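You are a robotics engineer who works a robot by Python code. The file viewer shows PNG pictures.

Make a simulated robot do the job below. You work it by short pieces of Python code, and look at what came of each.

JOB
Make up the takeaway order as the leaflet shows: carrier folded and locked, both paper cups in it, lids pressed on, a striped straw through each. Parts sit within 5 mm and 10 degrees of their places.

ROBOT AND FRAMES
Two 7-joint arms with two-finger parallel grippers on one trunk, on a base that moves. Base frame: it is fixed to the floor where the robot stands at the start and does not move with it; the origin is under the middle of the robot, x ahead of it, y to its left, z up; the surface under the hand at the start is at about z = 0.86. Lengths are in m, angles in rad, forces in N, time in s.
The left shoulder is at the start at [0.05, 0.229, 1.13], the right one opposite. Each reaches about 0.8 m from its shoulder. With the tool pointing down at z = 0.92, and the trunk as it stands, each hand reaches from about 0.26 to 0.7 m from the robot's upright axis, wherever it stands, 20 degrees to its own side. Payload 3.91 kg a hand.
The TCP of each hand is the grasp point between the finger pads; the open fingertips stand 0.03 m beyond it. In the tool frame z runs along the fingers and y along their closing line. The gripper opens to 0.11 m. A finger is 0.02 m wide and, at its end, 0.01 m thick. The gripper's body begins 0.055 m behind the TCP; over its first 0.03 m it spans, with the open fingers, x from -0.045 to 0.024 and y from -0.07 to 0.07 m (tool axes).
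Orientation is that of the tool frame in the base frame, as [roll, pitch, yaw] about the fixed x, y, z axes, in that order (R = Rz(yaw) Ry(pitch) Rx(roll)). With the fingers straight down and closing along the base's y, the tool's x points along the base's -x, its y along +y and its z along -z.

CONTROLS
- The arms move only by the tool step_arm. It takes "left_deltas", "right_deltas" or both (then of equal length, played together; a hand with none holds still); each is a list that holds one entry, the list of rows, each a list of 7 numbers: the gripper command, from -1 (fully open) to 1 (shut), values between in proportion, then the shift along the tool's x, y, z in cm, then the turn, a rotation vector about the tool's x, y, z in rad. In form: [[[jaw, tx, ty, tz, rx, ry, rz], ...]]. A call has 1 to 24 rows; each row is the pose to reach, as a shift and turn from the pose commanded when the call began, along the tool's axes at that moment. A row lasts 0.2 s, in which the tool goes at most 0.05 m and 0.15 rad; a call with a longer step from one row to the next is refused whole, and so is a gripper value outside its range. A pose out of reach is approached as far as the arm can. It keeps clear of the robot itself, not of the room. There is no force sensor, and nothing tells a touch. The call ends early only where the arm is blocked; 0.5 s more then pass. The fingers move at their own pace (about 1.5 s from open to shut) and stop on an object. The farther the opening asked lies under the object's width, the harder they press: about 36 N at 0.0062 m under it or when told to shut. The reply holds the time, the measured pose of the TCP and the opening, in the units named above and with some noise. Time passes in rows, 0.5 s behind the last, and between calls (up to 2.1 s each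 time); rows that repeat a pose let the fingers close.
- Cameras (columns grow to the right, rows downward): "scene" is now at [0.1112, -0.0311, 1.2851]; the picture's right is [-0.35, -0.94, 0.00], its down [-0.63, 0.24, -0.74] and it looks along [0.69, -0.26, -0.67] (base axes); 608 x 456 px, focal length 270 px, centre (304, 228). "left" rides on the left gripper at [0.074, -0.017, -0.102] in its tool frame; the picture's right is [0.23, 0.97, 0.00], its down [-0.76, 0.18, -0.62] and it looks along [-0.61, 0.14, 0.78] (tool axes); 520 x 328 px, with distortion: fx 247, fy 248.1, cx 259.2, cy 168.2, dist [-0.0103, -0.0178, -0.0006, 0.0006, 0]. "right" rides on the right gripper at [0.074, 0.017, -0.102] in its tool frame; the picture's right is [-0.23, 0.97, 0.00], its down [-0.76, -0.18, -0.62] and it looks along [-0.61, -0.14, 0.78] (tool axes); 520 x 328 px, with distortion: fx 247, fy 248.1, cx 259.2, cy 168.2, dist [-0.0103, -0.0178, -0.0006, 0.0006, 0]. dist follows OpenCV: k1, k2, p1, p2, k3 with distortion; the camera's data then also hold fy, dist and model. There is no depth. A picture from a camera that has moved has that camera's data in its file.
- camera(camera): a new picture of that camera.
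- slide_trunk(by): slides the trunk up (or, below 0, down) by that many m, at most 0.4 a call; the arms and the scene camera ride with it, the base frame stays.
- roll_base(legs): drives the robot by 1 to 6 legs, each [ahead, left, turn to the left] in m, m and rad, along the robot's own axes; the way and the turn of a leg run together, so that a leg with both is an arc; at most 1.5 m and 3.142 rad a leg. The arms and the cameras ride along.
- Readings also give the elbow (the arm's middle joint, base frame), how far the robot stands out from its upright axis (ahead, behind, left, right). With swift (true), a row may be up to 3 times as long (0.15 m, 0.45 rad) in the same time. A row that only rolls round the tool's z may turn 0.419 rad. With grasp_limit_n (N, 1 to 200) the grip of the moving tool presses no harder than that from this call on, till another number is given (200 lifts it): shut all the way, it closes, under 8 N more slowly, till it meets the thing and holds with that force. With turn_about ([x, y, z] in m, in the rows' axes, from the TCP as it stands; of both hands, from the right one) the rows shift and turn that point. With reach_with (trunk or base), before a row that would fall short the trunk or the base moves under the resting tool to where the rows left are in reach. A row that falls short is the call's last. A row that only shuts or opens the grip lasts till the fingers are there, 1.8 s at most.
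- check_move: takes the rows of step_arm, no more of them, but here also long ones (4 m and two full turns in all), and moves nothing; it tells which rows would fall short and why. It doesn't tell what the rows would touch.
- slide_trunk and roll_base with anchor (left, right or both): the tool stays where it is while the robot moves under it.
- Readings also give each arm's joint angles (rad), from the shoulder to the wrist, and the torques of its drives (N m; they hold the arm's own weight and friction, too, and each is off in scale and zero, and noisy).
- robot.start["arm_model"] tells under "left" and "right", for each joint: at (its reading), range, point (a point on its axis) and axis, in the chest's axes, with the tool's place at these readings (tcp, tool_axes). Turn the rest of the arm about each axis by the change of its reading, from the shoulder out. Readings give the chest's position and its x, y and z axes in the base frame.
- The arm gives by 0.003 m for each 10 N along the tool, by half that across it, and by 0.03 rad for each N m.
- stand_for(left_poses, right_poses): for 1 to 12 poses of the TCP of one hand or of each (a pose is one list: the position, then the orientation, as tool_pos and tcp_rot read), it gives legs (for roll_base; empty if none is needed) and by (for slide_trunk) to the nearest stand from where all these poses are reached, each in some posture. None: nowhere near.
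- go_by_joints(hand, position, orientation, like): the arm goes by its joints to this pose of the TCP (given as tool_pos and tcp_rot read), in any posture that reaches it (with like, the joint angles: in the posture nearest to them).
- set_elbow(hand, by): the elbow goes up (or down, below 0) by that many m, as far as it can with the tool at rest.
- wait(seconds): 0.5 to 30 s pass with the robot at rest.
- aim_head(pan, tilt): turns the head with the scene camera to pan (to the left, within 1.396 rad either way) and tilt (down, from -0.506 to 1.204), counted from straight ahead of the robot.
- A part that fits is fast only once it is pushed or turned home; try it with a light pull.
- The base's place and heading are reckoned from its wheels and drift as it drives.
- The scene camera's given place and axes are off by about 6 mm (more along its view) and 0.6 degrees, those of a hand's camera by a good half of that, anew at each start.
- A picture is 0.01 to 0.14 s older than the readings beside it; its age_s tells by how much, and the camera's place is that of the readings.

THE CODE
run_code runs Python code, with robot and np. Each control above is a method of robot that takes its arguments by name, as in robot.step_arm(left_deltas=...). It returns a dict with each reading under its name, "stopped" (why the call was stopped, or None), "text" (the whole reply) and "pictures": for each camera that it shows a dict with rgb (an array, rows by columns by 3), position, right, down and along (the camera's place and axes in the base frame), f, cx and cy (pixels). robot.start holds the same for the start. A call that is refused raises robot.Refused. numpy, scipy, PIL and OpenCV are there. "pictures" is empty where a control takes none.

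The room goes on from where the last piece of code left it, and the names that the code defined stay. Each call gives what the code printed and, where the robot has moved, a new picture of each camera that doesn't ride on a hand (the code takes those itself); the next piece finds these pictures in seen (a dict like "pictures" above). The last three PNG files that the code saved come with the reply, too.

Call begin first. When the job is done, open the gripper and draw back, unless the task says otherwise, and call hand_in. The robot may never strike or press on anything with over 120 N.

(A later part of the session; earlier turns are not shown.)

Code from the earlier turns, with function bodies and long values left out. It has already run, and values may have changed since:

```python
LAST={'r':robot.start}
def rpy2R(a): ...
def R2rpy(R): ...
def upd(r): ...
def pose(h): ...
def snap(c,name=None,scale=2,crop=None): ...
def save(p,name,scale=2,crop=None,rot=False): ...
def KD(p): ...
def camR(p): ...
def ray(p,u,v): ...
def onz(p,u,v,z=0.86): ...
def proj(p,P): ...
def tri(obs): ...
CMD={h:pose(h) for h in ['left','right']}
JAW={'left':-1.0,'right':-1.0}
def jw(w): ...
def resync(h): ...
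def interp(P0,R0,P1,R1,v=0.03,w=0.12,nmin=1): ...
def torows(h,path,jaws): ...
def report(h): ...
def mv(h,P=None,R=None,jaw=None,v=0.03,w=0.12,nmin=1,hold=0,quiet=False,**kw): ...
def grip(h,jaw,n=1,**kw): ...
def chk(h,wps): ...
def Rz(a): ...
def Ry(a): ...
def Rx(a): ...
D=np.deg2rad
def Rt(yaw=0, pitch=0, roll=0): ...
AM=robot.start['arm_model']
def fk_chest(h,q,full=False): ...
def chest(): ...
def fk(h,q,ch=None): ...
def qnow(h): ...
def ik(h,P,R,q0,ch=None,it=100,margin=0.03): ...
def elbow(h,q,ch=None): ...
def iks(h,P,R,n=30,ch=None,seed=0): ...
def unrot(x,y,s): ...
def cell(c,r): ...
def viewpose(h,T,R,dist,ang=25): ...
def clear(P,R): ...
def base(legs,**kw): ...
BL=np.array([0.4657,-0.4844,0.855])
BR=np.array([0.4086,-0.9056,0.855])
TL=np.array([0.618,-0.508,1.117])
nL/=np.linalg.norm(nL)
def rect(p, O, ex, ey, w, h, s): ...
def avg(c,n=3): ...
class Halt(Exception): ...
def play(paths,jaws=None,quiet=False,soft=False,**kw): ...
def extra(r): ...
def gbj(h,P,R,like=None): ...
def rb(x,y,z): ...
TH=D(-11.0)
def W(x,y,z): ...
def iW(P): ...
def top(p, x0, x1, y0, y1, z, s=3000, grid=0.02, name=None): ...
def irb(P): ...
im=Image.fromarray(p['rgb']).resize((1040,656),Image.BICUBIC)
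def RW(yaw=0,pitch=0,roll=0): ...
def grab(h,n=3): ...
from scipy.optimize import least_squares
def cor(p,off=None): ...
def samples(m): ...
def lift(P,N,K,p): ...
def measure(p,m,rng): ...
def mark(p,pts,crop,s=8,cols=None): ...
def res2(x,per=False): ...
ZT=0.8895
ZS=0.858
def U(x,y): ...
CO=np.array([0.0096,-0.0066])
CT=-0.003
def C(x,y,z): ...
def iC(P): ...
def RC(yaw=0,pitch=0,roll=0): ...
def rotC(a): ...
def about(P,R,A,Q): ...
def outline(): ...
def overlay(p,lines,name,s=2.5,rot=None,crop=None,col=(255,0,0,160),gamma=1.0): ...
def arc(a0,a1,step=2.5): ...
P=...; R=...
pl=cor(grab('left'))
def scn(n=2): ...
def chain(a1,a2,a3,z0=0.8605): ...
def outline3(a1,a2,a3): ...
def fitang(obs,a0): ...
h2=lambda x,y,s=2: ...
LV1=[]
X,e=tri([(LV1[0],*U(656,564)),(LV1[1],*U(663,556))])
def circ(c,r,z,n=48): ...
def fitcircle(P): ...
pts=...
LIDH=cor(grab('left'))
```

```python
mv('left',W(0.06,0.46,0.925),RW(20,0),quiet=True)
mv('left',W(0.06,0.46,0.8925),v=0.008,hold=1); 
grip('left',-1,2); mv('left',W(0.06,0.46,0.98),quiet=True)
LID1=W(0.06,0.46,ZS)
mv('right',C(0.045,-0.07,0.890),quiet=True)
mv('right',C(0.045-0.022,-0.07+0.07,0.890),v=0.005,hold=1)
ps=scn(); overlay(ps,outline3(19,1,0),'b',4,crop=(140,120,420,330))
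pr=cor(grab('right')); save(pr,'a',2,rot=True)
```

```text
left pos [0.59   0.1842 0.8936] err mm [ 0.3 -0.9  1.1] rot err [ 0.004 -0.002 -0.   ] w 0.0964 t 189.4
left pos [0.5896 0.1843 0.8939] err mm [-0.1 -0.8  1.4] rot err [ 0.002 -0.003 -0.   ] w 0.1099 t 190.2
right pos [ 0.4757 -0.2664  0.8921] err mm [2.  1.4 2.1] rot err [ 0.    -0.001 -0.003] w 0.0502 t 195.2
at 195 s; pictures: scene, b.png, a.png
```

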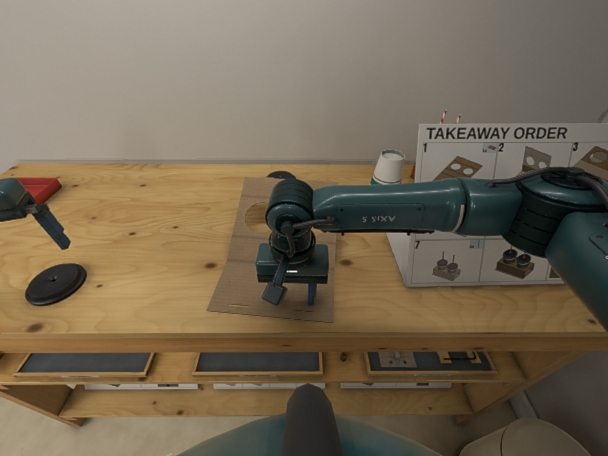

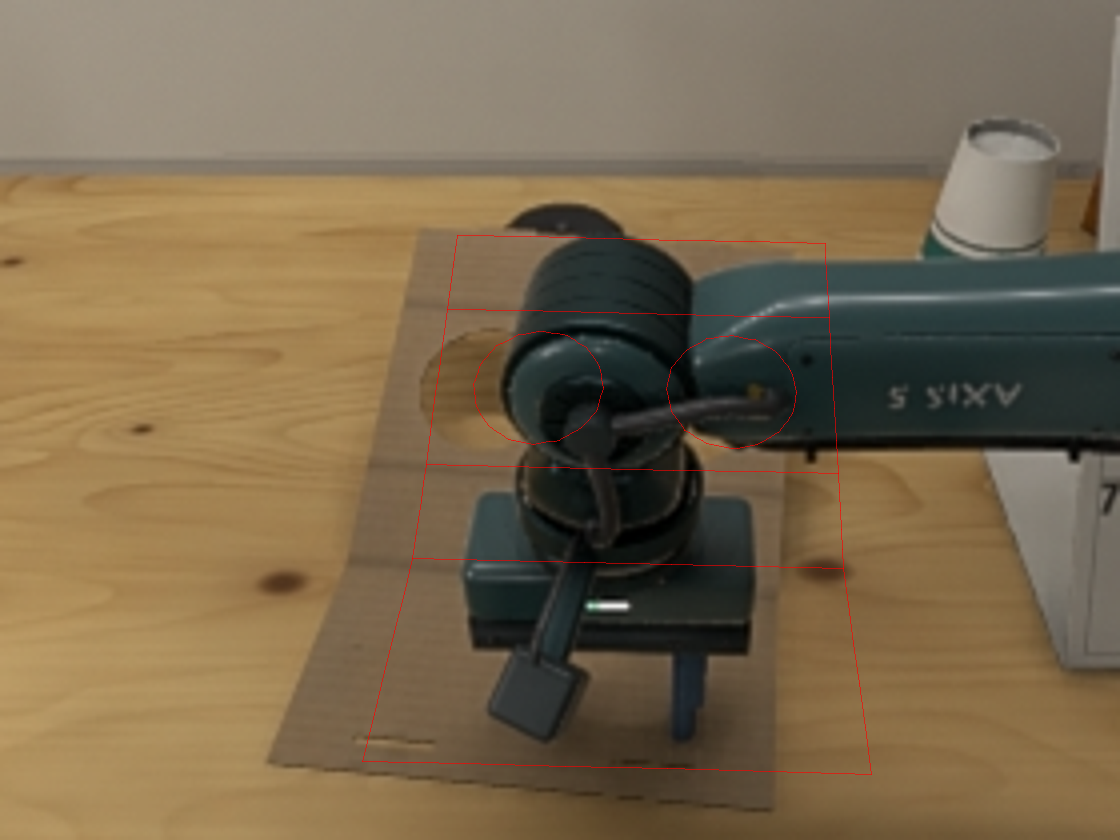

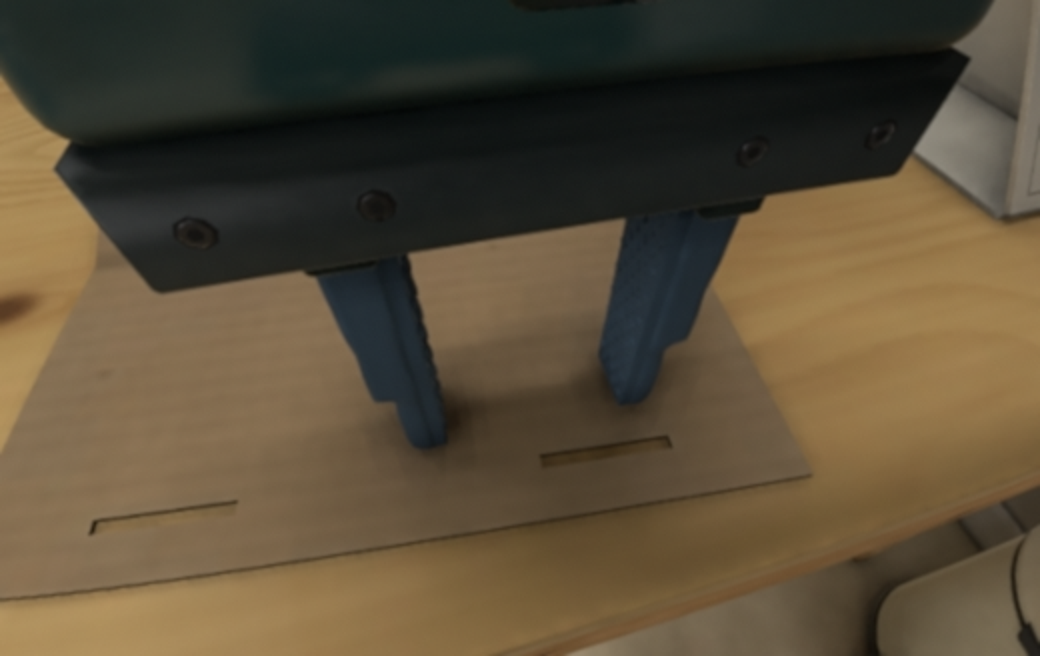

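```python
def fitC(obs,z=ZS+0.002):
    global CO,CT
    A=np.array([o[0] for o in obs]); B=np.array([iW(onz(o[1],o[2],o[3],z))[:2] for o in obs])
    def f(x): return (x[:2]+A@Rz(x[2])[:2,:2].T-B).ravel()
    s=least_squares(f,[0,0,0]); print('C',s.x,np.rad2deg(s.x[2]),(s.fun*1000).round(1)); return s.x
u2=lambda x,y:unrot(x,y,2)
x=fitC([((0,-0.115),pr,*u2(810,475)),((0.0165,0.0795),pr,*u2(92,527)),((0.0165,0.0415),pr,*u2(237,507)),((0.0165,-0.0415),pr,*u2(542,461)),((0.0165,-0.0795),pr,*u2(670,442))])
CO=x[:2];CT=x[2]
TAU=20; 
def flapframe(a1,a2,a3):
    pts=chain(a1,a2,a3); ph=D(a1+a2+a3); M=Rz(TH+CT)
    u=M@np.array([np.cos(ph),0,np.sin(ph)]); n=M@np.array([-np.sin(ph),0,np.cos(ph)]); y=M@np.array([0,1.,0])
    return C(pts[3][0],0.115,pts[3][1]),u,n,y
def flappose(a1,a2,a3,s=0.022,depth=0.022,tau=None):
    t=D(TAU if tau is None else tau); A,u,n,y=flapframe(a1,a2,a3)
    z=-y*np.cos(t)+u*np.sin(t); x=-u*np.cos(t)-y*np.sin(t)
    return A+u*s+z*(depth-0.03),np.stack([x,np.cross(z,x),z],1)
def handpts(h,w=0.11):
    sy=-1 if h=='left' else 1
    p=[[x,y,z] for x in (-0.01,0.01) for y in (-w/2-0.012,w/2+0.012) for z in (0.03,-0.05)]
    p+=[[x,y,z] for x in (-0.03,0.026) for y in (-0.07,0.07) for z in (-0.055,-0.115)]
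    p+=[[-0.05,y,z] for y in (-0.025,0.025) for z in (-0.055,-0.10)]
    p+=[[x,sy*0.017+y,z] for x in (0.065,0.11) for y in (-0.022,0.022) for z in (-0.09,-0.135)]
    p+=[[0.05*np.cos(a),0.05*np.sin(a),z] for a in np.arange(8)*np.pi/4 for z in (-0.14,-0.19,-0.235)]
    return np.array(p)
def hp(h,P,R,w=0.11): return P+handpts(h,w)@R.T
def angpath(keys,step=5):
    out=[np.array(keys[0],float)]
    for a,b in zip(keys[:-1],keys[1:]):
        a=np.array(a,float);b=np.array(b,float); n=int(np.ceil(max(np.abs(b-a).max(),abs((b-a).sum()))/step))
        out+=[a+(b-a)*k/n for k in range(1,n+1)]
    return out
keys=[(50,0,0),(90,0,0),(90,30,0),(65,90,0),(65,90,90),(90,90,90)]
AP=angpath(keys,10)
lo,hi=np.array(AM['left']['range']).T
sols=iks('left',*flappose(*AP[0]),40)
for mm,q in sols[:10]:
    q0=q.copy(); worst=0; mg=9; ez=9
    for a in AP:
        q,e=ik('left',*flappose(*a),q); worst=max(worst,e); mg=min(mg,(q-lo).min(),(hi-q).min()); ez=min(ez,elbow('left',q)[2])
    print(q0.round(2),q.round(2),round(worst,3),round(mg,2),round(ez,2))
print([(tuple(a.round()),round(hp('left',*flappose(*a),0.003)[:,2].min()-ZS,3)) for a in AP[::2]+AP[-1:]])
```

```text
C [ 0.0002  0.0394 -0.0771] -4.418795236847946 [-0.7 -1.7  0.1  1.7  0.1  1.1  0.1 -0.1  0.3 -1. ]
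[ 1.16  0.54 -1.39  0.71  0.14  1.37  1.93] [ 0.48  1.02 -0.74  1.72 -0.85  1.17 -1.52] 0.0 0.4 1.0
[ 1.27  0.54 -1.73  0.71  0.43  1.4   1.83] [ 0.8   1.13 -1.18  1.72 -0.62  1.04 -1.68] 0.0 0.43 1.05
[ 0.91  0.37 -0.49  0.71 -0.69  1.45  2.21] [ 0.2   0.4   0.07  1.72 -1.46  1.79 -1.25] 0.0 0.03 0.87
[ 0.89  0.33 -0.37  0.71 -0.81  1.48  2.24] [ 0.2   0.4   0.07  1.72 -1.46  1.79 -1.25] 0.0 0.03 0.87
[ 0.88  0.32 -0.32  0.71  2.29 -1.49 -0.89] [ 0.58  0.42  0.13  2.3   1.83 -1.98 -2.97] 0.273 0.03 0.88
[ 0.88  0.31 -0.3   0.71  2.27 -1.5  -0.88] [ 0.58  0.42  0.13  2.3   1.83 -1.98 -2.97] 0.273 0.03 0.88
[ 0.87  0.28 -0.22  0.71  2.18 -1.52 -0.86] [ 0.58  0.42  0.13  2.3   1.83 -1.98 -2.97] 0.273 0.03 0.88
[ 0.86  0.18  0.08  0.71  1.89 -1.62 -0.81] [ 0.58  0.42  0.13  2.3   1.83 -1.98 -2.97] 0.273 0.03 0.88
[ 1.35  0.52 -1.96  0.71 -2.51 -1.44 -1.37] [ 1.76 -0.02 -2.3   0.06 -2.83 -1.98 -2.97] 0.609 0.03 1.08
[ 0.87  0.13  0.21  0.71  1.77 -1.67 -0.8 ] [ 0.58  0.42  0.13  2.3   1.83 -1.98 -2.97] 0.273 0.03 0.88
[((np.float64(50.0), np.float64(0.0), np.float64(0.0)), np.float64(0.022)), ((np.float64(70.0), np.float64(0.0), np.float64(0.0)), np.float64(0.029)), ((np.float64(90.0), np.float64(0.0), np.float64(0.0)), np.float64(0.032)), ((np.float64(90.0), np.float64(20.0), np.float64(0.0)), np.float64(0.02)), ((np.float64(86.0), np.float64(40.0), np.float64(0.0)), np.float64(0.014)), ((np.float64(78.0), np.float64(60.0), np.float64(0.0)), np.float64(0.011)), ((np.float64(69.0), np.float64(80.0), np.float64(0.0)), np.float64(0.008)), ((np.float64(65.0), np.float64(90.0), np.float64(10.0)), np.float64(0.018)), ((np.float64(65.0), np.float64(90.0), np.float64(30.0)), np.float64(0.025)), ((np.float64(65.0), np.float64(90.0), np.float64(50.0)), np.float64(0.022)), ((np.float64(65.0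), np.float64(90.0), np.float64(70.0)), np.float64(0.028)), ((np.float64(65.0), np.float64(90.0), np.float64(90.0)), np.float64(0.042)), ((np.float64(82.0), np.float64(90.0), np.float64(90.0)), np.float64(0.023)), ((np.float64(90.0), np.float64(90.0), np.float64(90.0)), np.float64(0.011))]
at 195 s; pictures: none, as the robot has not moved
```

```python
def pushpose(a,r,yaw,pitch,depth=0.02,off=0.018):
    # finger axis crosses the left side plane at 'off' behind the panel
    x=0.12+r*np.cos(D(a))+off*np.sin(D(a)); z=0.8605+r*np.sin(D(a))-off*np.cos(D(a))
    R=RC(yaw,pitch); return C(x,0.115,z)+R[:,2]*(depth-0.03),R
P1,R1=pushpose(19,0.19,-55,60,off=0.028)
print(iC(P1),hp('left',P1,R1,0)[:,2].min()-ZS)
pre=(P1-Rz(TH+CT)@np.array([0,-0.05,0]),R1)
wp=[(W(0.12,0.35,1.0),RW(-10,30)),(pre[0]+[0,0,0.05],R1),pre,(P1,R1),pushpose(45,0.16,-80,60),pushpose(75,0.12,-90,60),pushpose(75,0.05,-90,60),pushpose(115,0.05,-90,60)]
print(chk('left',wp))
mv('left',*wp[0],jaw=1,quiet=True); mv('left',*wp[1]); print(qnow('left'))
ps=scn(); P,R=pose('left'); pts=hp('left',P,R,0)
im=mark(ps,[proj(ps,pts)],(30,130,270,290),5); im.save('a.png')
pl=cor(grab('left')); overlay(pl,outline3(19,1,0),'b',2,rot=True)
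```

```text
[0.3038 0.1221 0.9009] -0.007379365186209297
left hand would fall short: row 2, 3, 4, 5, 6, 7, 8 (row 2: joint 7 at its end (1 is at the shoulder); short by 0.186 m and 0.733 rad; another posture of the arm reaches the last pose; with reach_with the robot looks for a place from which the rows are in reach)
STOPPED None | left hand out of reach, approached as far as the arm can: row 3 (row 3: joint 7 at its end (1 is at the shoulder); short by 0.01 m and 0.052 rad)
left pos [0.6739 0.0057 0.987 ] err mm [-115.5  137.    36.1] rot err [0.278 0.263 0.598] w 0.065 t 198.2
[ 1.571  1.204 -1.628  1.744 -1.614  0.841 -3.019]
Traceback (most recent call last):
  File "code42", line 11, in <module>
    mv('left',*wp[0],jaw=1,quiet=True); mv('left',*wp[1]); print(qnow('left'))
                                        ~~^^^^^^^^^^^^^^^
  File "code3", line 41, in mv
    return play({h:path},{h:jaw},quiet=quiet,**kw)
  File "code13", line 21, in play
    raise Halt()
Halt
at 198 s; pictures: scene
```

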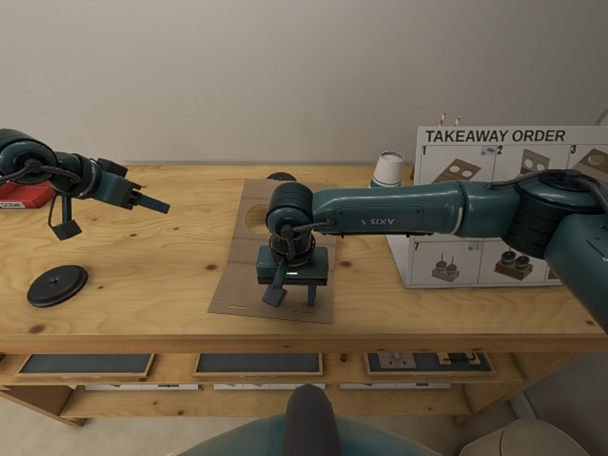

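```python
def densify(h,wps,v=0.03,w=0.12):
    P0,R0=CMD[h]; path=[]
    for P,R in wps:
        P=P0 if P is None else np.array(P,float); R=R0 if R is None else R
        path+=interp(P0,R0,P,R,v,w); P0,R0=P,R
    return path
def lowest(h,path,body=True):
    zs=[]
    for P,R in path:
        pts=hp(h,P,R,0.11*(1-JAW[h])/2)[8 if body else 0:]; on=np.array([iW(x)[0]>-0.05 for x in pts])
        zs.append(pts[on,2].min()-ZS if on.any() else 1)
    return min(zs)
def leafgap(h,path):
    # distance of hand points from the leaflet board
    ex=(BR-BL); w=np.linalg.norm(ex); ex/=w; ey=TL-BL; hh=np.linalg.norm(ey); ey/=hh; g=9
    for P,R in path:
        d=hp(h,P,R)-BL; a=d@ex; b=d@ey; c=d@nL
        g=min(g,np.sqrt((a-np.clip(a,0,w))**2+(b-np.clip(b,0,hh))**2+c**2).min())
    return g
def go(h,wps,jaw=None,v=0.03,w=0.12,hold=0,minz=0.006,quiet=False,dry=False,**kw):
    path=densify(h,wps,v,w); lz=lowest(h,path); lg=leafgap(h,path)
    idx=np.unique(np.linspace(0,len(path)-1,min(24,len(path))).round().astype(int))
    t=chk(h,[path[i] for i in idx])
    if dry or 'every row is in reach' not in t or lz<minz or lg<0.015:
        print('CHECK',h,t,len(idx),'low',round(lz,3),'leaflet',round(lg,3))
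        if dry: return
        raise Halt()
    return play({h:path+[path[-1]]*hold},{h:jaw},quiet=quiet,**kw)
def pushpose(a,r,yaw,pitch,depth=0.02,off=0.018):
    x=0.12+r*np.cos(D(a))+off*np.sin(D(a)); z=0.8605+r*np.sin(D(a))-off*np.cos(D(a))
    R=RC(yaw,pitch,180); return C(x,0.115,z)+R[:,2]*(depth-0.03),R
P1,R1=pushpose(19,0.19,-55,60,off=0.028)
pre=(P1-Rz(TH+CT)@np.array([0,-0.05,0]),R1)
go('left',[(W(0.14,0.30,1.04),RW(0,10)),(W(0.16,0.28,1.04),RW(90,0)),(W(0.2,0.25,1.0),RW(125,-30)),(pre[0]+[0,0,0.05],R1)],hold=1); print(qnow('left'))
go('left',[pre,(P1,R1),pushpose(45,0.16,-80,60),pushpose(75,0.12,-90,60),pushpose(75,0.05,-90,60),pushpose(115,0.05,-90,60)],dry=True)
ps=scn(); P,R=pose('left'); pts=hp('left',P,R,0)
im=mark(ps,[proj(ps,pts)],(60,120,300,280),5); im.save('a.png')
pl=cor(grab('left')); overlay(pl,outline3(19,1,0),'b',2)
```

```text
left pos [ 0.7908 -0.1305  0.9496] err mm [ 1.4  0.8 -1.3] rot err [-0.006 -0.003  0.004] w 0.0 t 207.8
[ 1.274  0.572 -1.288  0.768 -0.836  0.932 -1.283]
CHECK left every row is in reach 16 low 0.027 leaflet 0.324
at 208 s; pictures: scene, a.png, b.png
```

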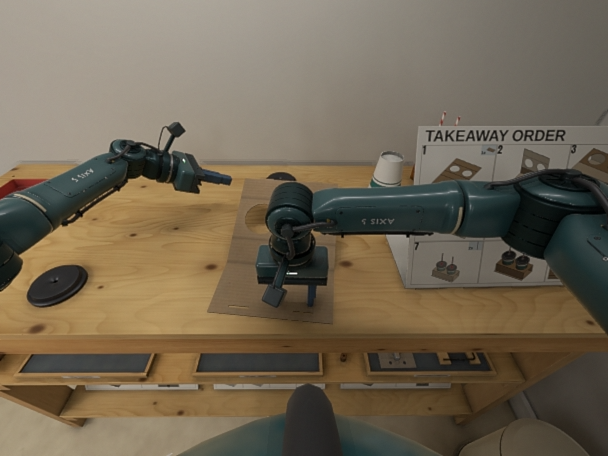

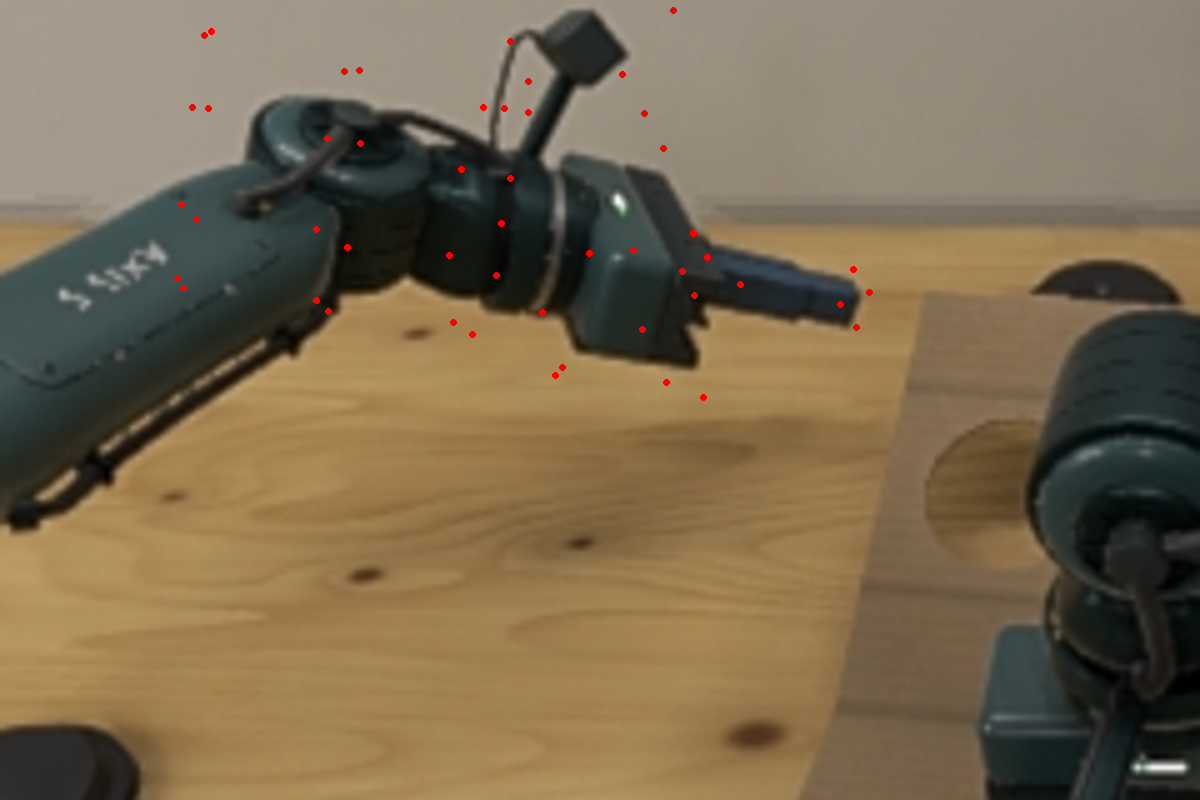

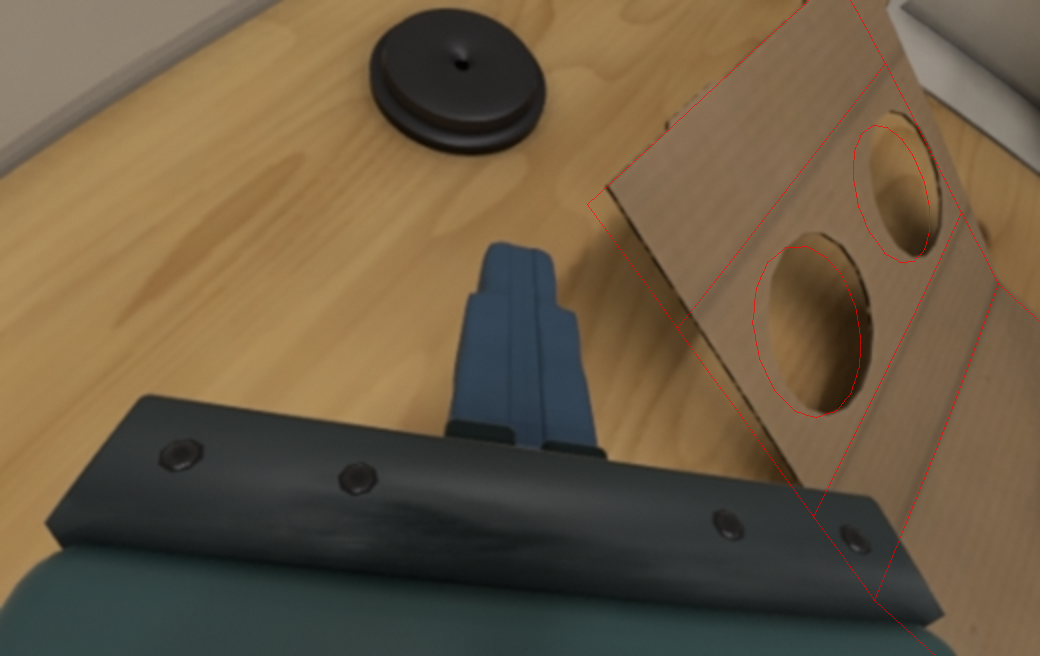

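```python
X,e=tri([(pl,*h2(607,187)),(ps,60+925/5-.5,120+293/5-.5)]); print(iC(X),e,np.rad2deg(np.arctan2(X[2]-0.8605,iC(X)[0]-0.12)))
go('left',[pre],quiet=True); go('left',[(P1,R1)],v=0.01,quiet=True)
go('left',[pushpose(24,0.19,-57,60,off=0.018)],v=0.005,hold=1)
pl=cor(grab('left')); overlay(pl,outline3(24,1,0),'b',2)
```

```text
[0.3194 0.1139 0.9424] [array([-0.2,  2.5]), array([ 0.4, -0.5])] 22.335629224778852
left pos [ 0.7695 -0.1773  0.9255] err mm [ 0.7 -0.  -0.8] rot err [-0.005 -0.004  0.007] w 0.0 t 211.5
at 212 s; pictures: scene, b.png
```

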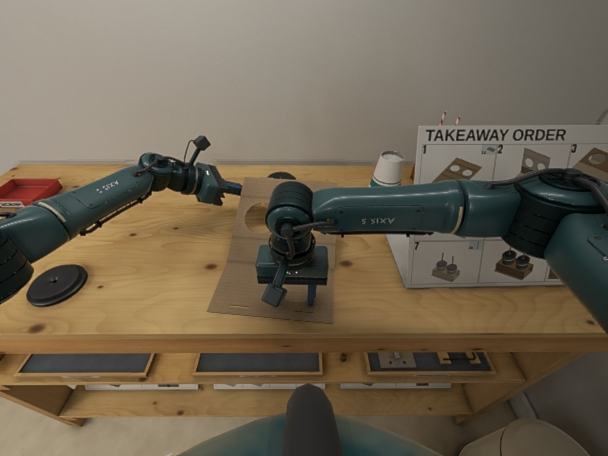

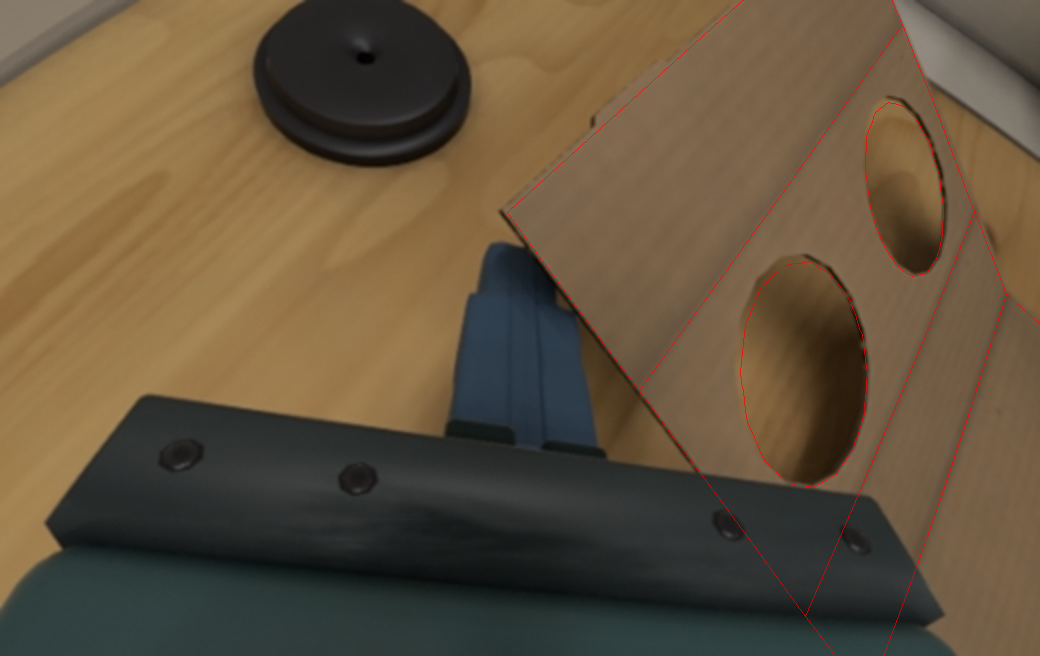

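```python
RS=RC(90,55,180)
def rside(dz,x=0.066,y=-0.102): return C(x,y,0.8622+dz)-RS@np.array([-0.0094,0,0.03]),RS
print(iC(hp('right',*rside(0),0.03)[8:].T.max(1)*0+0) if 0 else np.array([iC(p) for p in hp('right',*rside(0),0.03)[8:]]).max(0))
mv('right',CMD['right'][0]+[0,0,0.03],v=0.01,quiet=True)
go('right',[(C(0.03,-0.13,0.97),RC(0,0)),(C(0.03,-0.14,0.97),RC(-90,0)),(C(0.05,-0.13,0.95),RC(-90,-30)),rside(0.03)],jaw=jw(0.03),hold=1); print(qnow('right'))
pr=cor(grab('right')); overlay(pr,outline3(24,1,0),'b',2)
```

```text
[ 0.136  -0.1318  1.0629]
right pos [ 0.4827 -0.3492  0.9166] err mm [ 0.5  1.6 -0.5] rot err [-0.003 -0.004  0.001] w 0.0303 t 219.4
[ 1.049  0.908 -1.339  1.944 -1.33   0.7   -0.766]
at 219 s; pictures: scene, b.png
```

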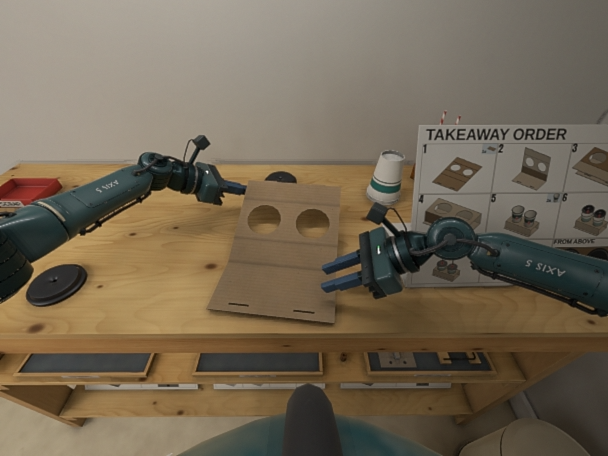

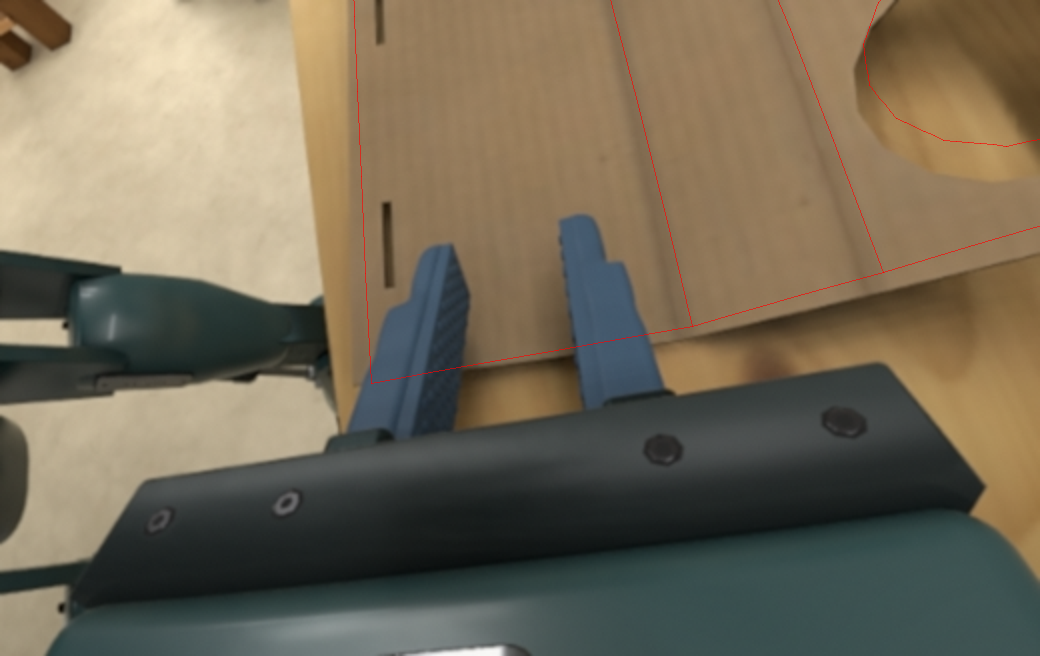

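```python
for dz in [0.006,0.002,-0.001,-0.004,-0.006]:
    mv('right',*rside(dz),v=0.008,hold=1,quiet=True); P,R=pose('right'); print(dz,iC(P+R@np.array([-0.0094,0,0.03])),LAST['r']['right_joint torques'])
report('right')
pr=cor(grab('right')); overlay(pr,outline3(24,1,0),'b',2.5)
ps=scn(3); overlay(ps,outline3(24,1,0),'a',6,crop=(190,160,370,340))
```

```text
0.006 [ 0.0667 -0.1013  0.8683] [8.4, 3.84, 8.23, 2.76, 0.42, -0.39, 0.05]
0.002 [ 0.0669 -0.1008  0.8642] [8.57, 2.65, 8.15, 2.45, 0.35, -0.5, 0.05]
-0.001 [ 0.0678 -0.0998  0.8618] [7.94, 3.13, 7.59, 2.24, 0.19, -0.3, 0.01]
-0.004 [ 0.0652 -0.1008  0.8615] [6.28, 5.08, 4.9, 1.11, -0.23, 0.25, -0.03]
-0.006 [ 0.0672 -0.1006  0.8631] [4.96, 5.09, 2.8, 0.21, -0.52, 0.61, -0.07]
right pos [ 0.4835 -0.3499  0.8879] err mm [1.3 0.9 6.8] rot err [ 0.006 -0.008  0.001] w 0.0303 t 223.0
at 223 s; pictures: scene, b.png, a.png
```

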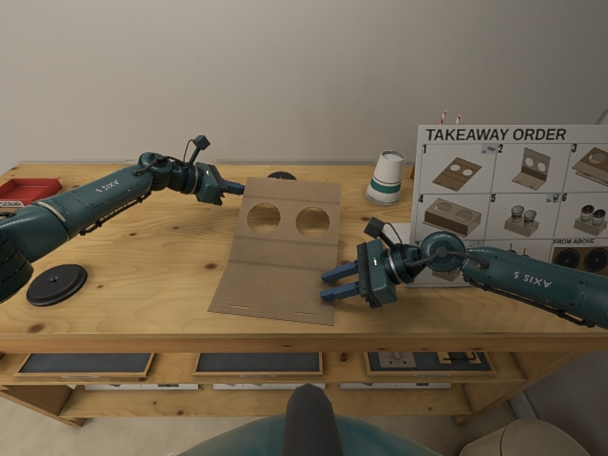

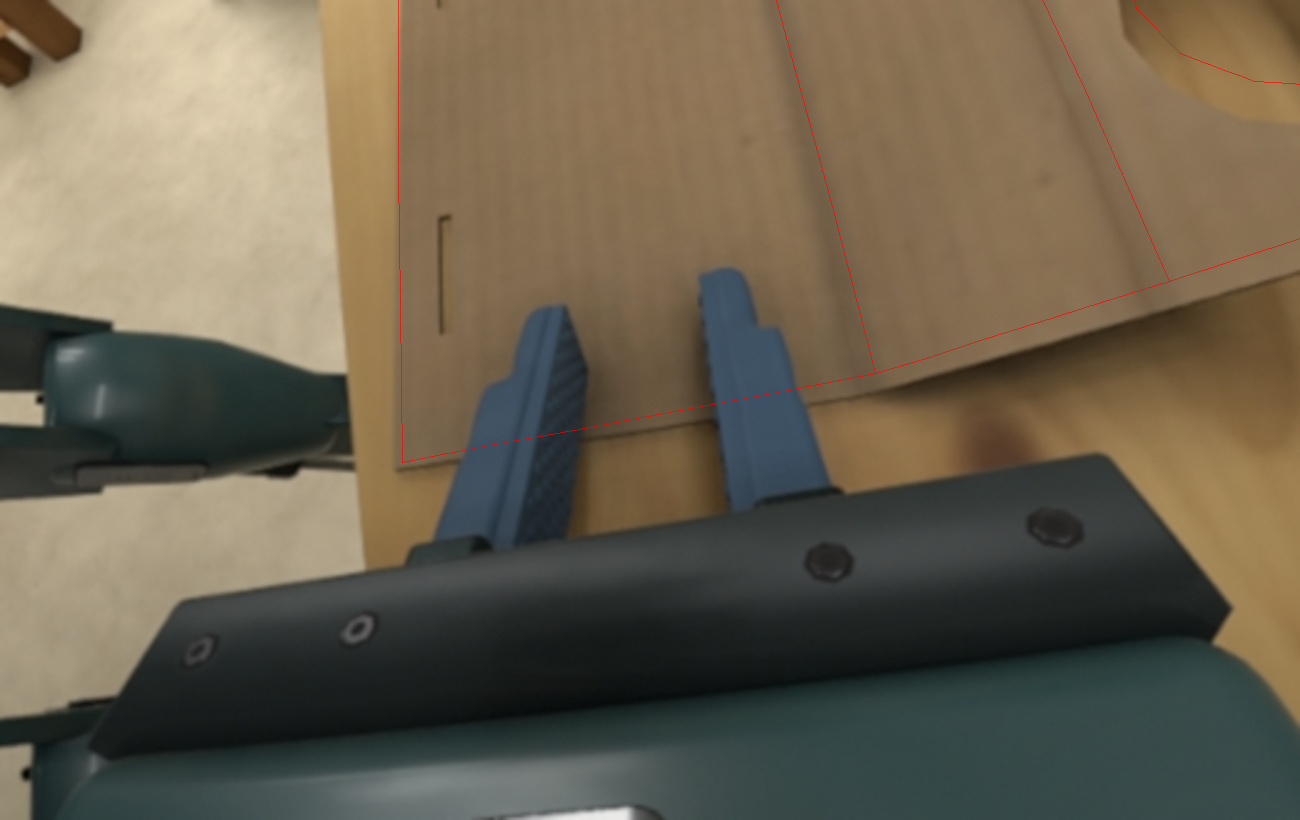

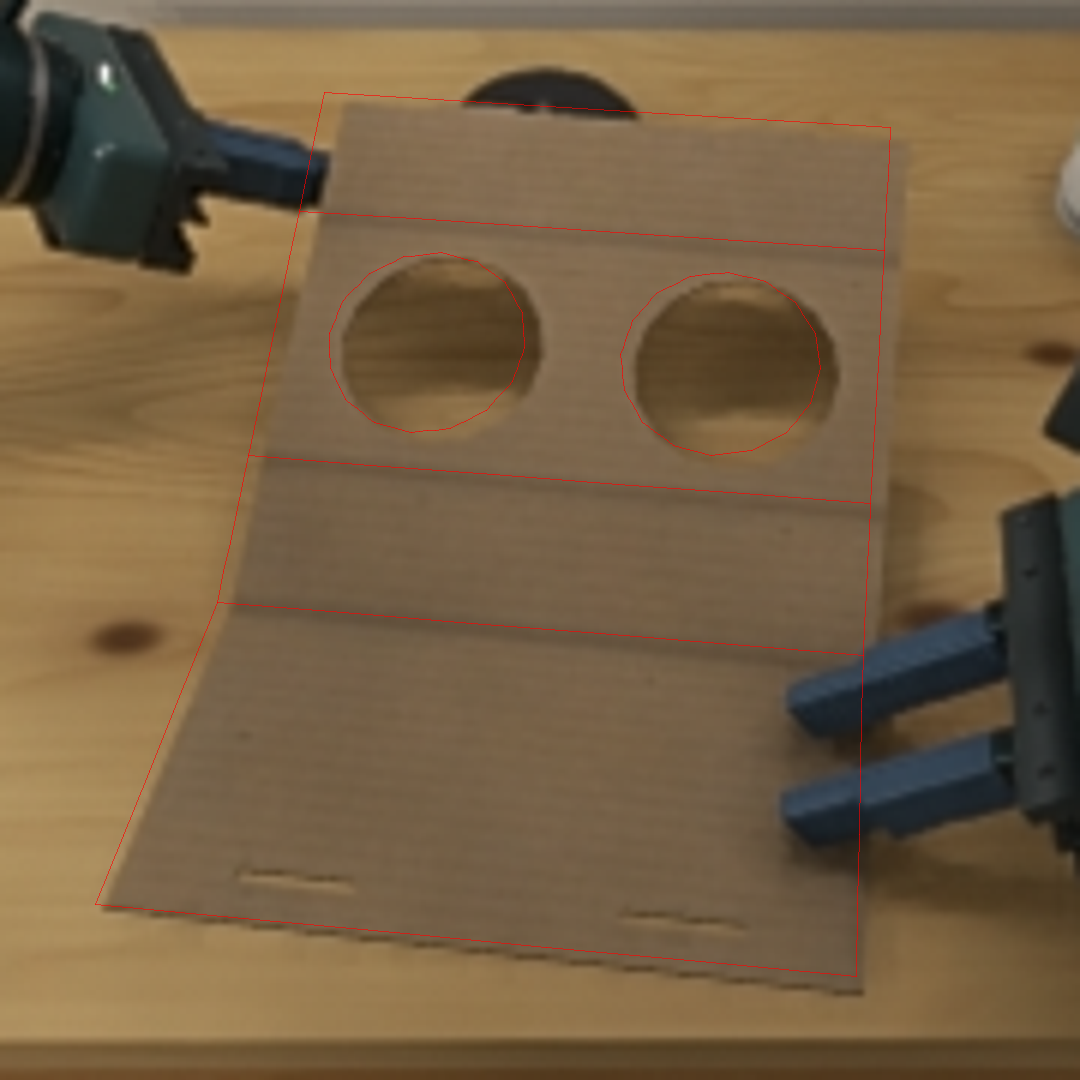

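```python
h25=lambda x,y:h2(x,y,2.5)
s6=lambda x,y:(190+x/6-.5,160+y/6-.5)
x=fitC([((0,-0.115),pr,*h25(396,466)),((0.12,-0.115),pr,*h25(868,391)),((0.0165,-0.0415),pr,*h25(446,216)),((0.0165,-0.0795),pr,*h25(447,333)),((0.0165,0.0415),pr,*h25(444,8)),((0,0.115),ps,*s6(103,905)),((0,-0.115),ps,*s6(863,989)),((0.12,0.115),ps,*s6(233,607))],ZS+0.0025)
CO=x[:2];CT=x[2]
go('left',[pushpose(24,0.185,-60,60,depth=0.03),pushpose(34,0.175,-70,60,depth=0.028),pushpose(45,0.16,-80,60,depth=0.026),pushpose(60,0.135,-90,60,depth=0.025),pushpose(75,0.11,-90,60,depth=0.025)],v=0.008,w=0.06,hold=1)
print(qnow('left'),LAST['r']['left_joint torques']); report('right')
pl=cor(grab('left')); overlay(pl,outline3(75,0,0),'b',2)
ps=scn(3); overlay(ps,outline3(75,0,0),'a',4,crop=(160,110,400,340))
```

```text
C [-0.0014  0.0371 -0.0903] -5.173578288691394 [-1.2 -1.6 -0.3 -0.2 -0.4 -0.3  0.1 -1.  -1.   1.6  0.1 -0.   0.7 -0.5
  1.9  2. ]
left pos [ 0.6419 -0.1493  0.9641] err mm [ 0.6  0.7 -0.5] rot err [-0.002 -0.005  0.007] w 0.0 t 228.0
[ 1.243  0.744 -1.295  1.178 -0.77   1.283 -1.463] [9.55, 0.97, 4.29, 1.81, 1.12, 0.3, 0.04]
right pos [ 0.4834 -0.3503  0.8878] err mm [1.2 0.5 6.7] rot err [ 0.012 -0.007  0.002] w 0.0303 t 228.0
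at 228 s; pictures: scene, b.png, a.png
```

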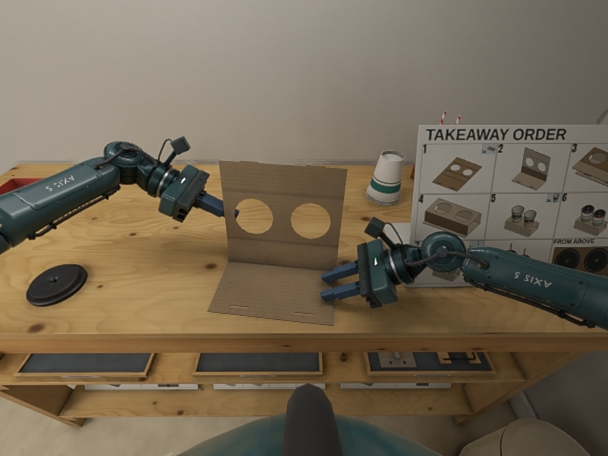

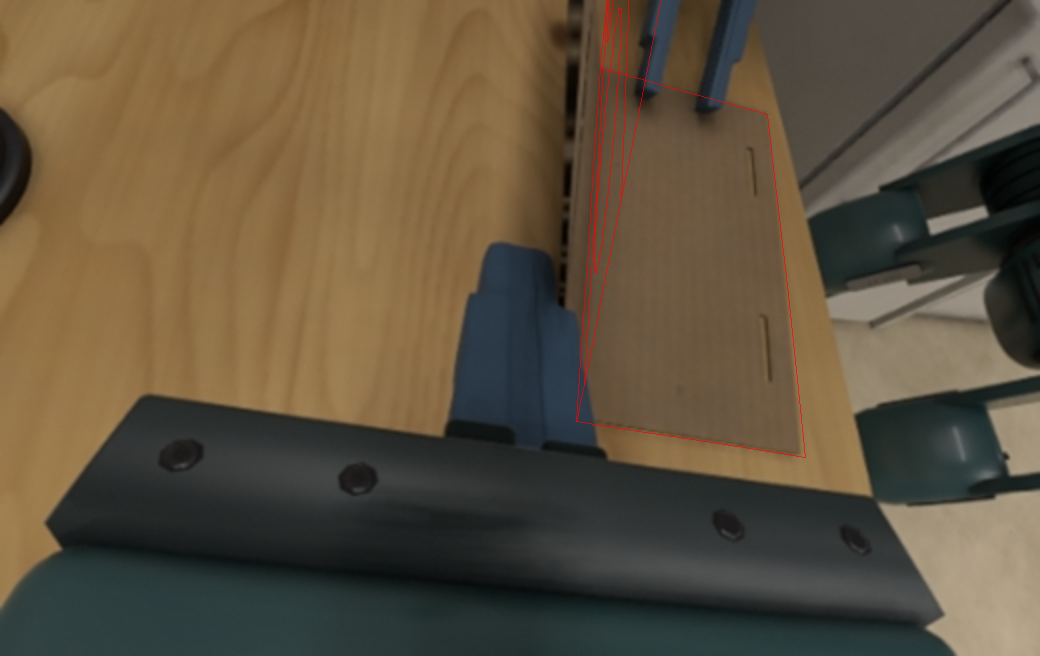

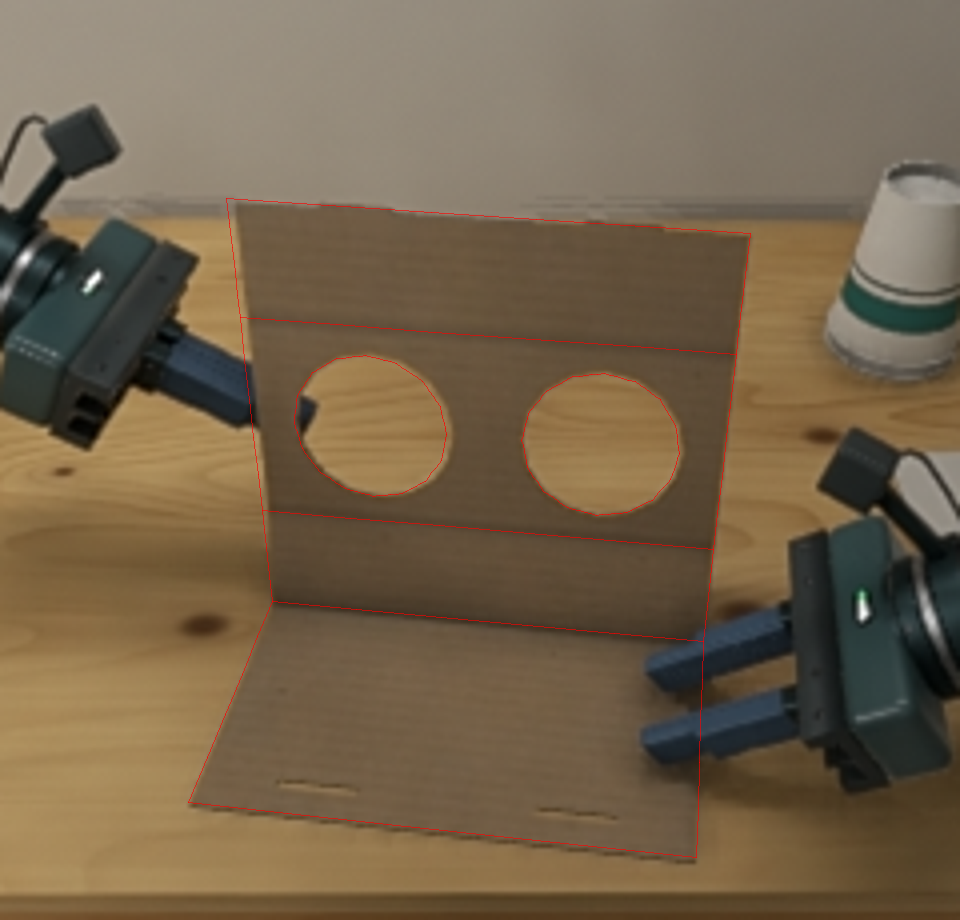

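```python
go('left',[pushpose(a,r,-90,60,depth=0.025) for a,r in [(85,0.10),(95,0.095),(105,0.09),(115,0.09)]],v=0.008,hold=2)
ps=scn(2); overlay(ps,outline3(112,0,0),'a',3,crop=(160,110,400,340))
go('left',[pushpose(a,r,-90,60,depth=0.025) for a,r in [(105,0.09),(90,0.10),(75,0.11),(60,0.12),(45,0.135)]],v=0.008,hold=2)
ps=scn(2); overlay(ps,outline3(60,0,0),'b',3,crop=(160,110,400,340))
pl=cor(grab('left')); overlay(pl,outline3(60,0,0),'c',2)
```

```text
left pos [ 0.578  -0.131   0.9506] err mm [ 1.6  0.1 -1.6] rot err [-0.006 -0.006  0.007] w 0.0 t 230.7
left pos [ 0.7017 -0.1673  0.9437] err mm [ 0.6  0.  -2. ] rot err [-0.006 -0.004  0.003] w 0.0 t 235.0
at 235 s; pictures: scene, a.png, b.png, c.png
```

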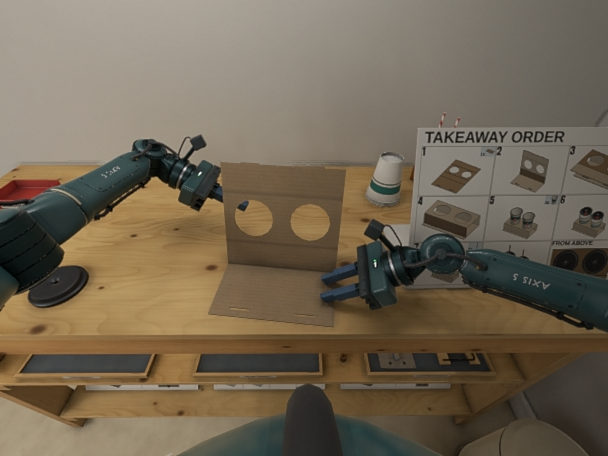

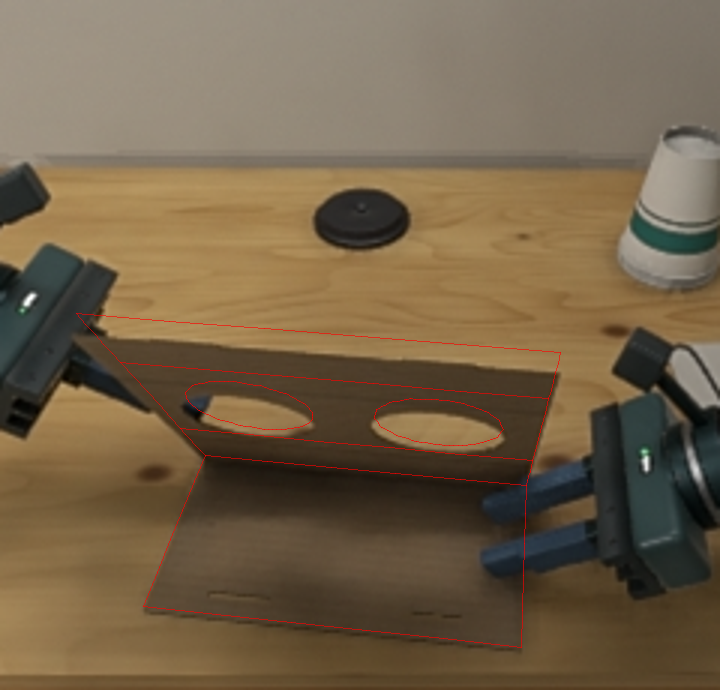

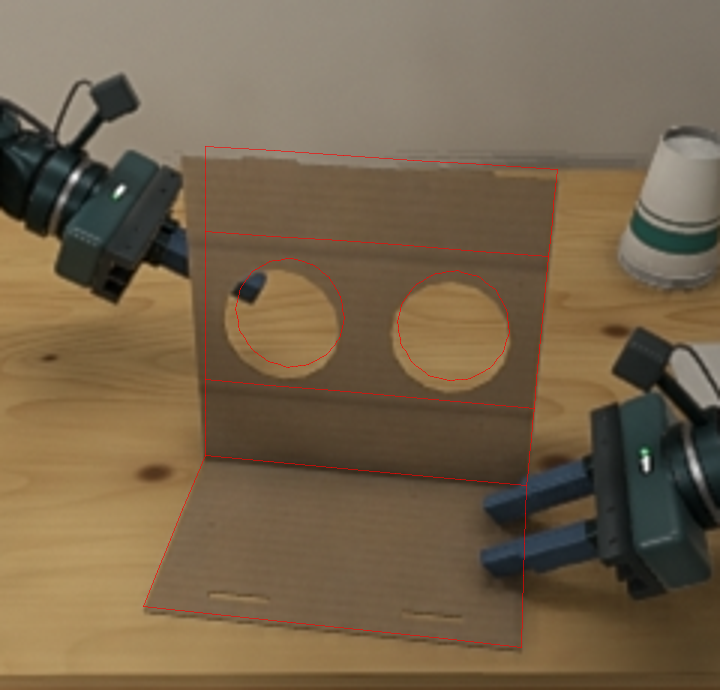

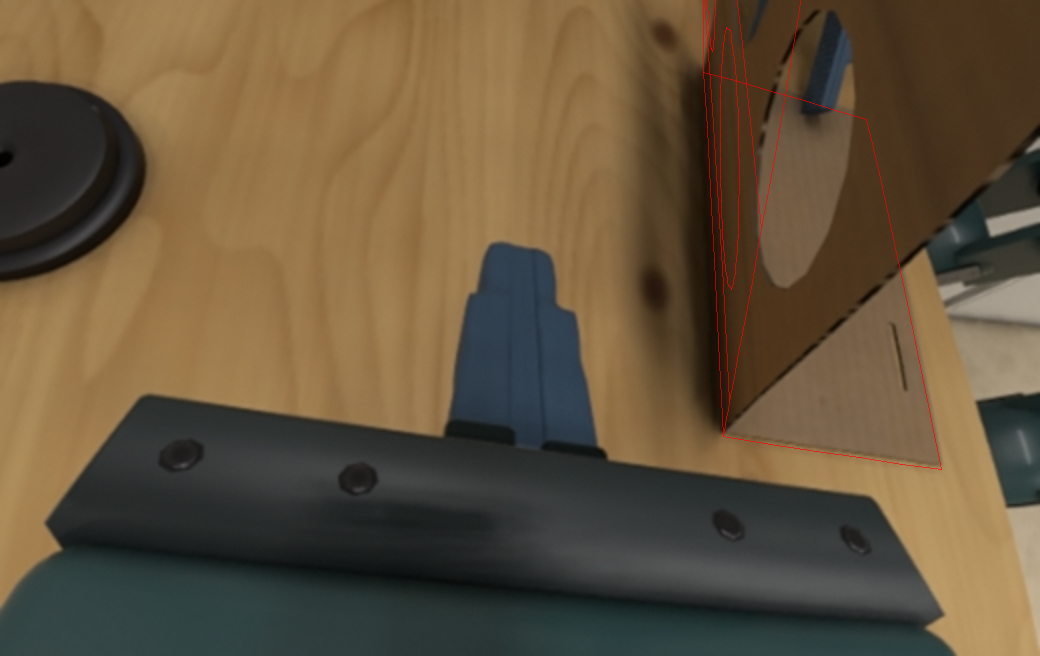

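```python
s3=lambda x,y:(160+x/3-.5,110+y/3-.5)
print(fitang([(ps,4,1,*s3(181,156)),(ps,4,-1,*s3(557,180)),(ps,3,1,*s3(187,243)),(ps,2,1,*s3(199,386)),(ps,3,-1,*s3(549,266))],[70,0,0]))
go('left',[pushpose(a,r,-90,60,depth=0.025) for a,r in [(60,0.11),(72,0.095)]],v=0.012,quiet=True)
mv('right',*rside(0.006),v=0.006,quiet=True); mv('right',*rside(0.006,x=0.046),quiet=True); mv('right',*rside(-0.006,x=0.046),v=0.006,hold=1)
go('left',[pushpose(a,r,-90,60,depth=0.025) for a,r in [(85,0.09),(100,0.085),(115,0.08),(124,0.08),(131,0.08)]],v=0.008,hold=2)
ps=scn(2); overlay(ps,outline3(132,0,0),'a',3,crop=(160,110,400,380)); pr=cor(grab('right')); overlay(pr,outline3(132,0,0),'c',2)
go('left',[pushpose(a,r,-90,60,depth=0.025) for a,r in [(120,0.08),(105,0.085),(90,0.09),(70,0.11)]],v=0.008,hold=2)
ps=scn(2); overlay(ps,outline3(90,0,0),'b',4,crop=(160,110,400,340))
pl=cor(grab('left'))
```

```text
(array([73.5416, -2.6463,  3.1315]), array([-1. , -1.1,  1.3, -0.7, -0. , -1. , -0.2,  0.2,  0.6,  0.3]))
right pos [ 0.4592 -0.3445  0.8873] err mm [-0.2  3.1  6.2] rot err [ 0.009 -0.007 -0.001] w 0.0303 t 239.0
left pos [ 0.5616 -0.127   0.9335] err mm [ 1.7 -0.7 -1.7] rot err [-0.004 -0.006  0.006] w 0.0 t 242.1
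left pos [ 0.6507 -0.1527  0.959 ] err mm [ 1.1 -0.3 -1.2] rot err [-0.006 -0.004  0.003] w 0.0 t 245.2
at 245 s; pictures: scene, a.png, c.png, b.png
```

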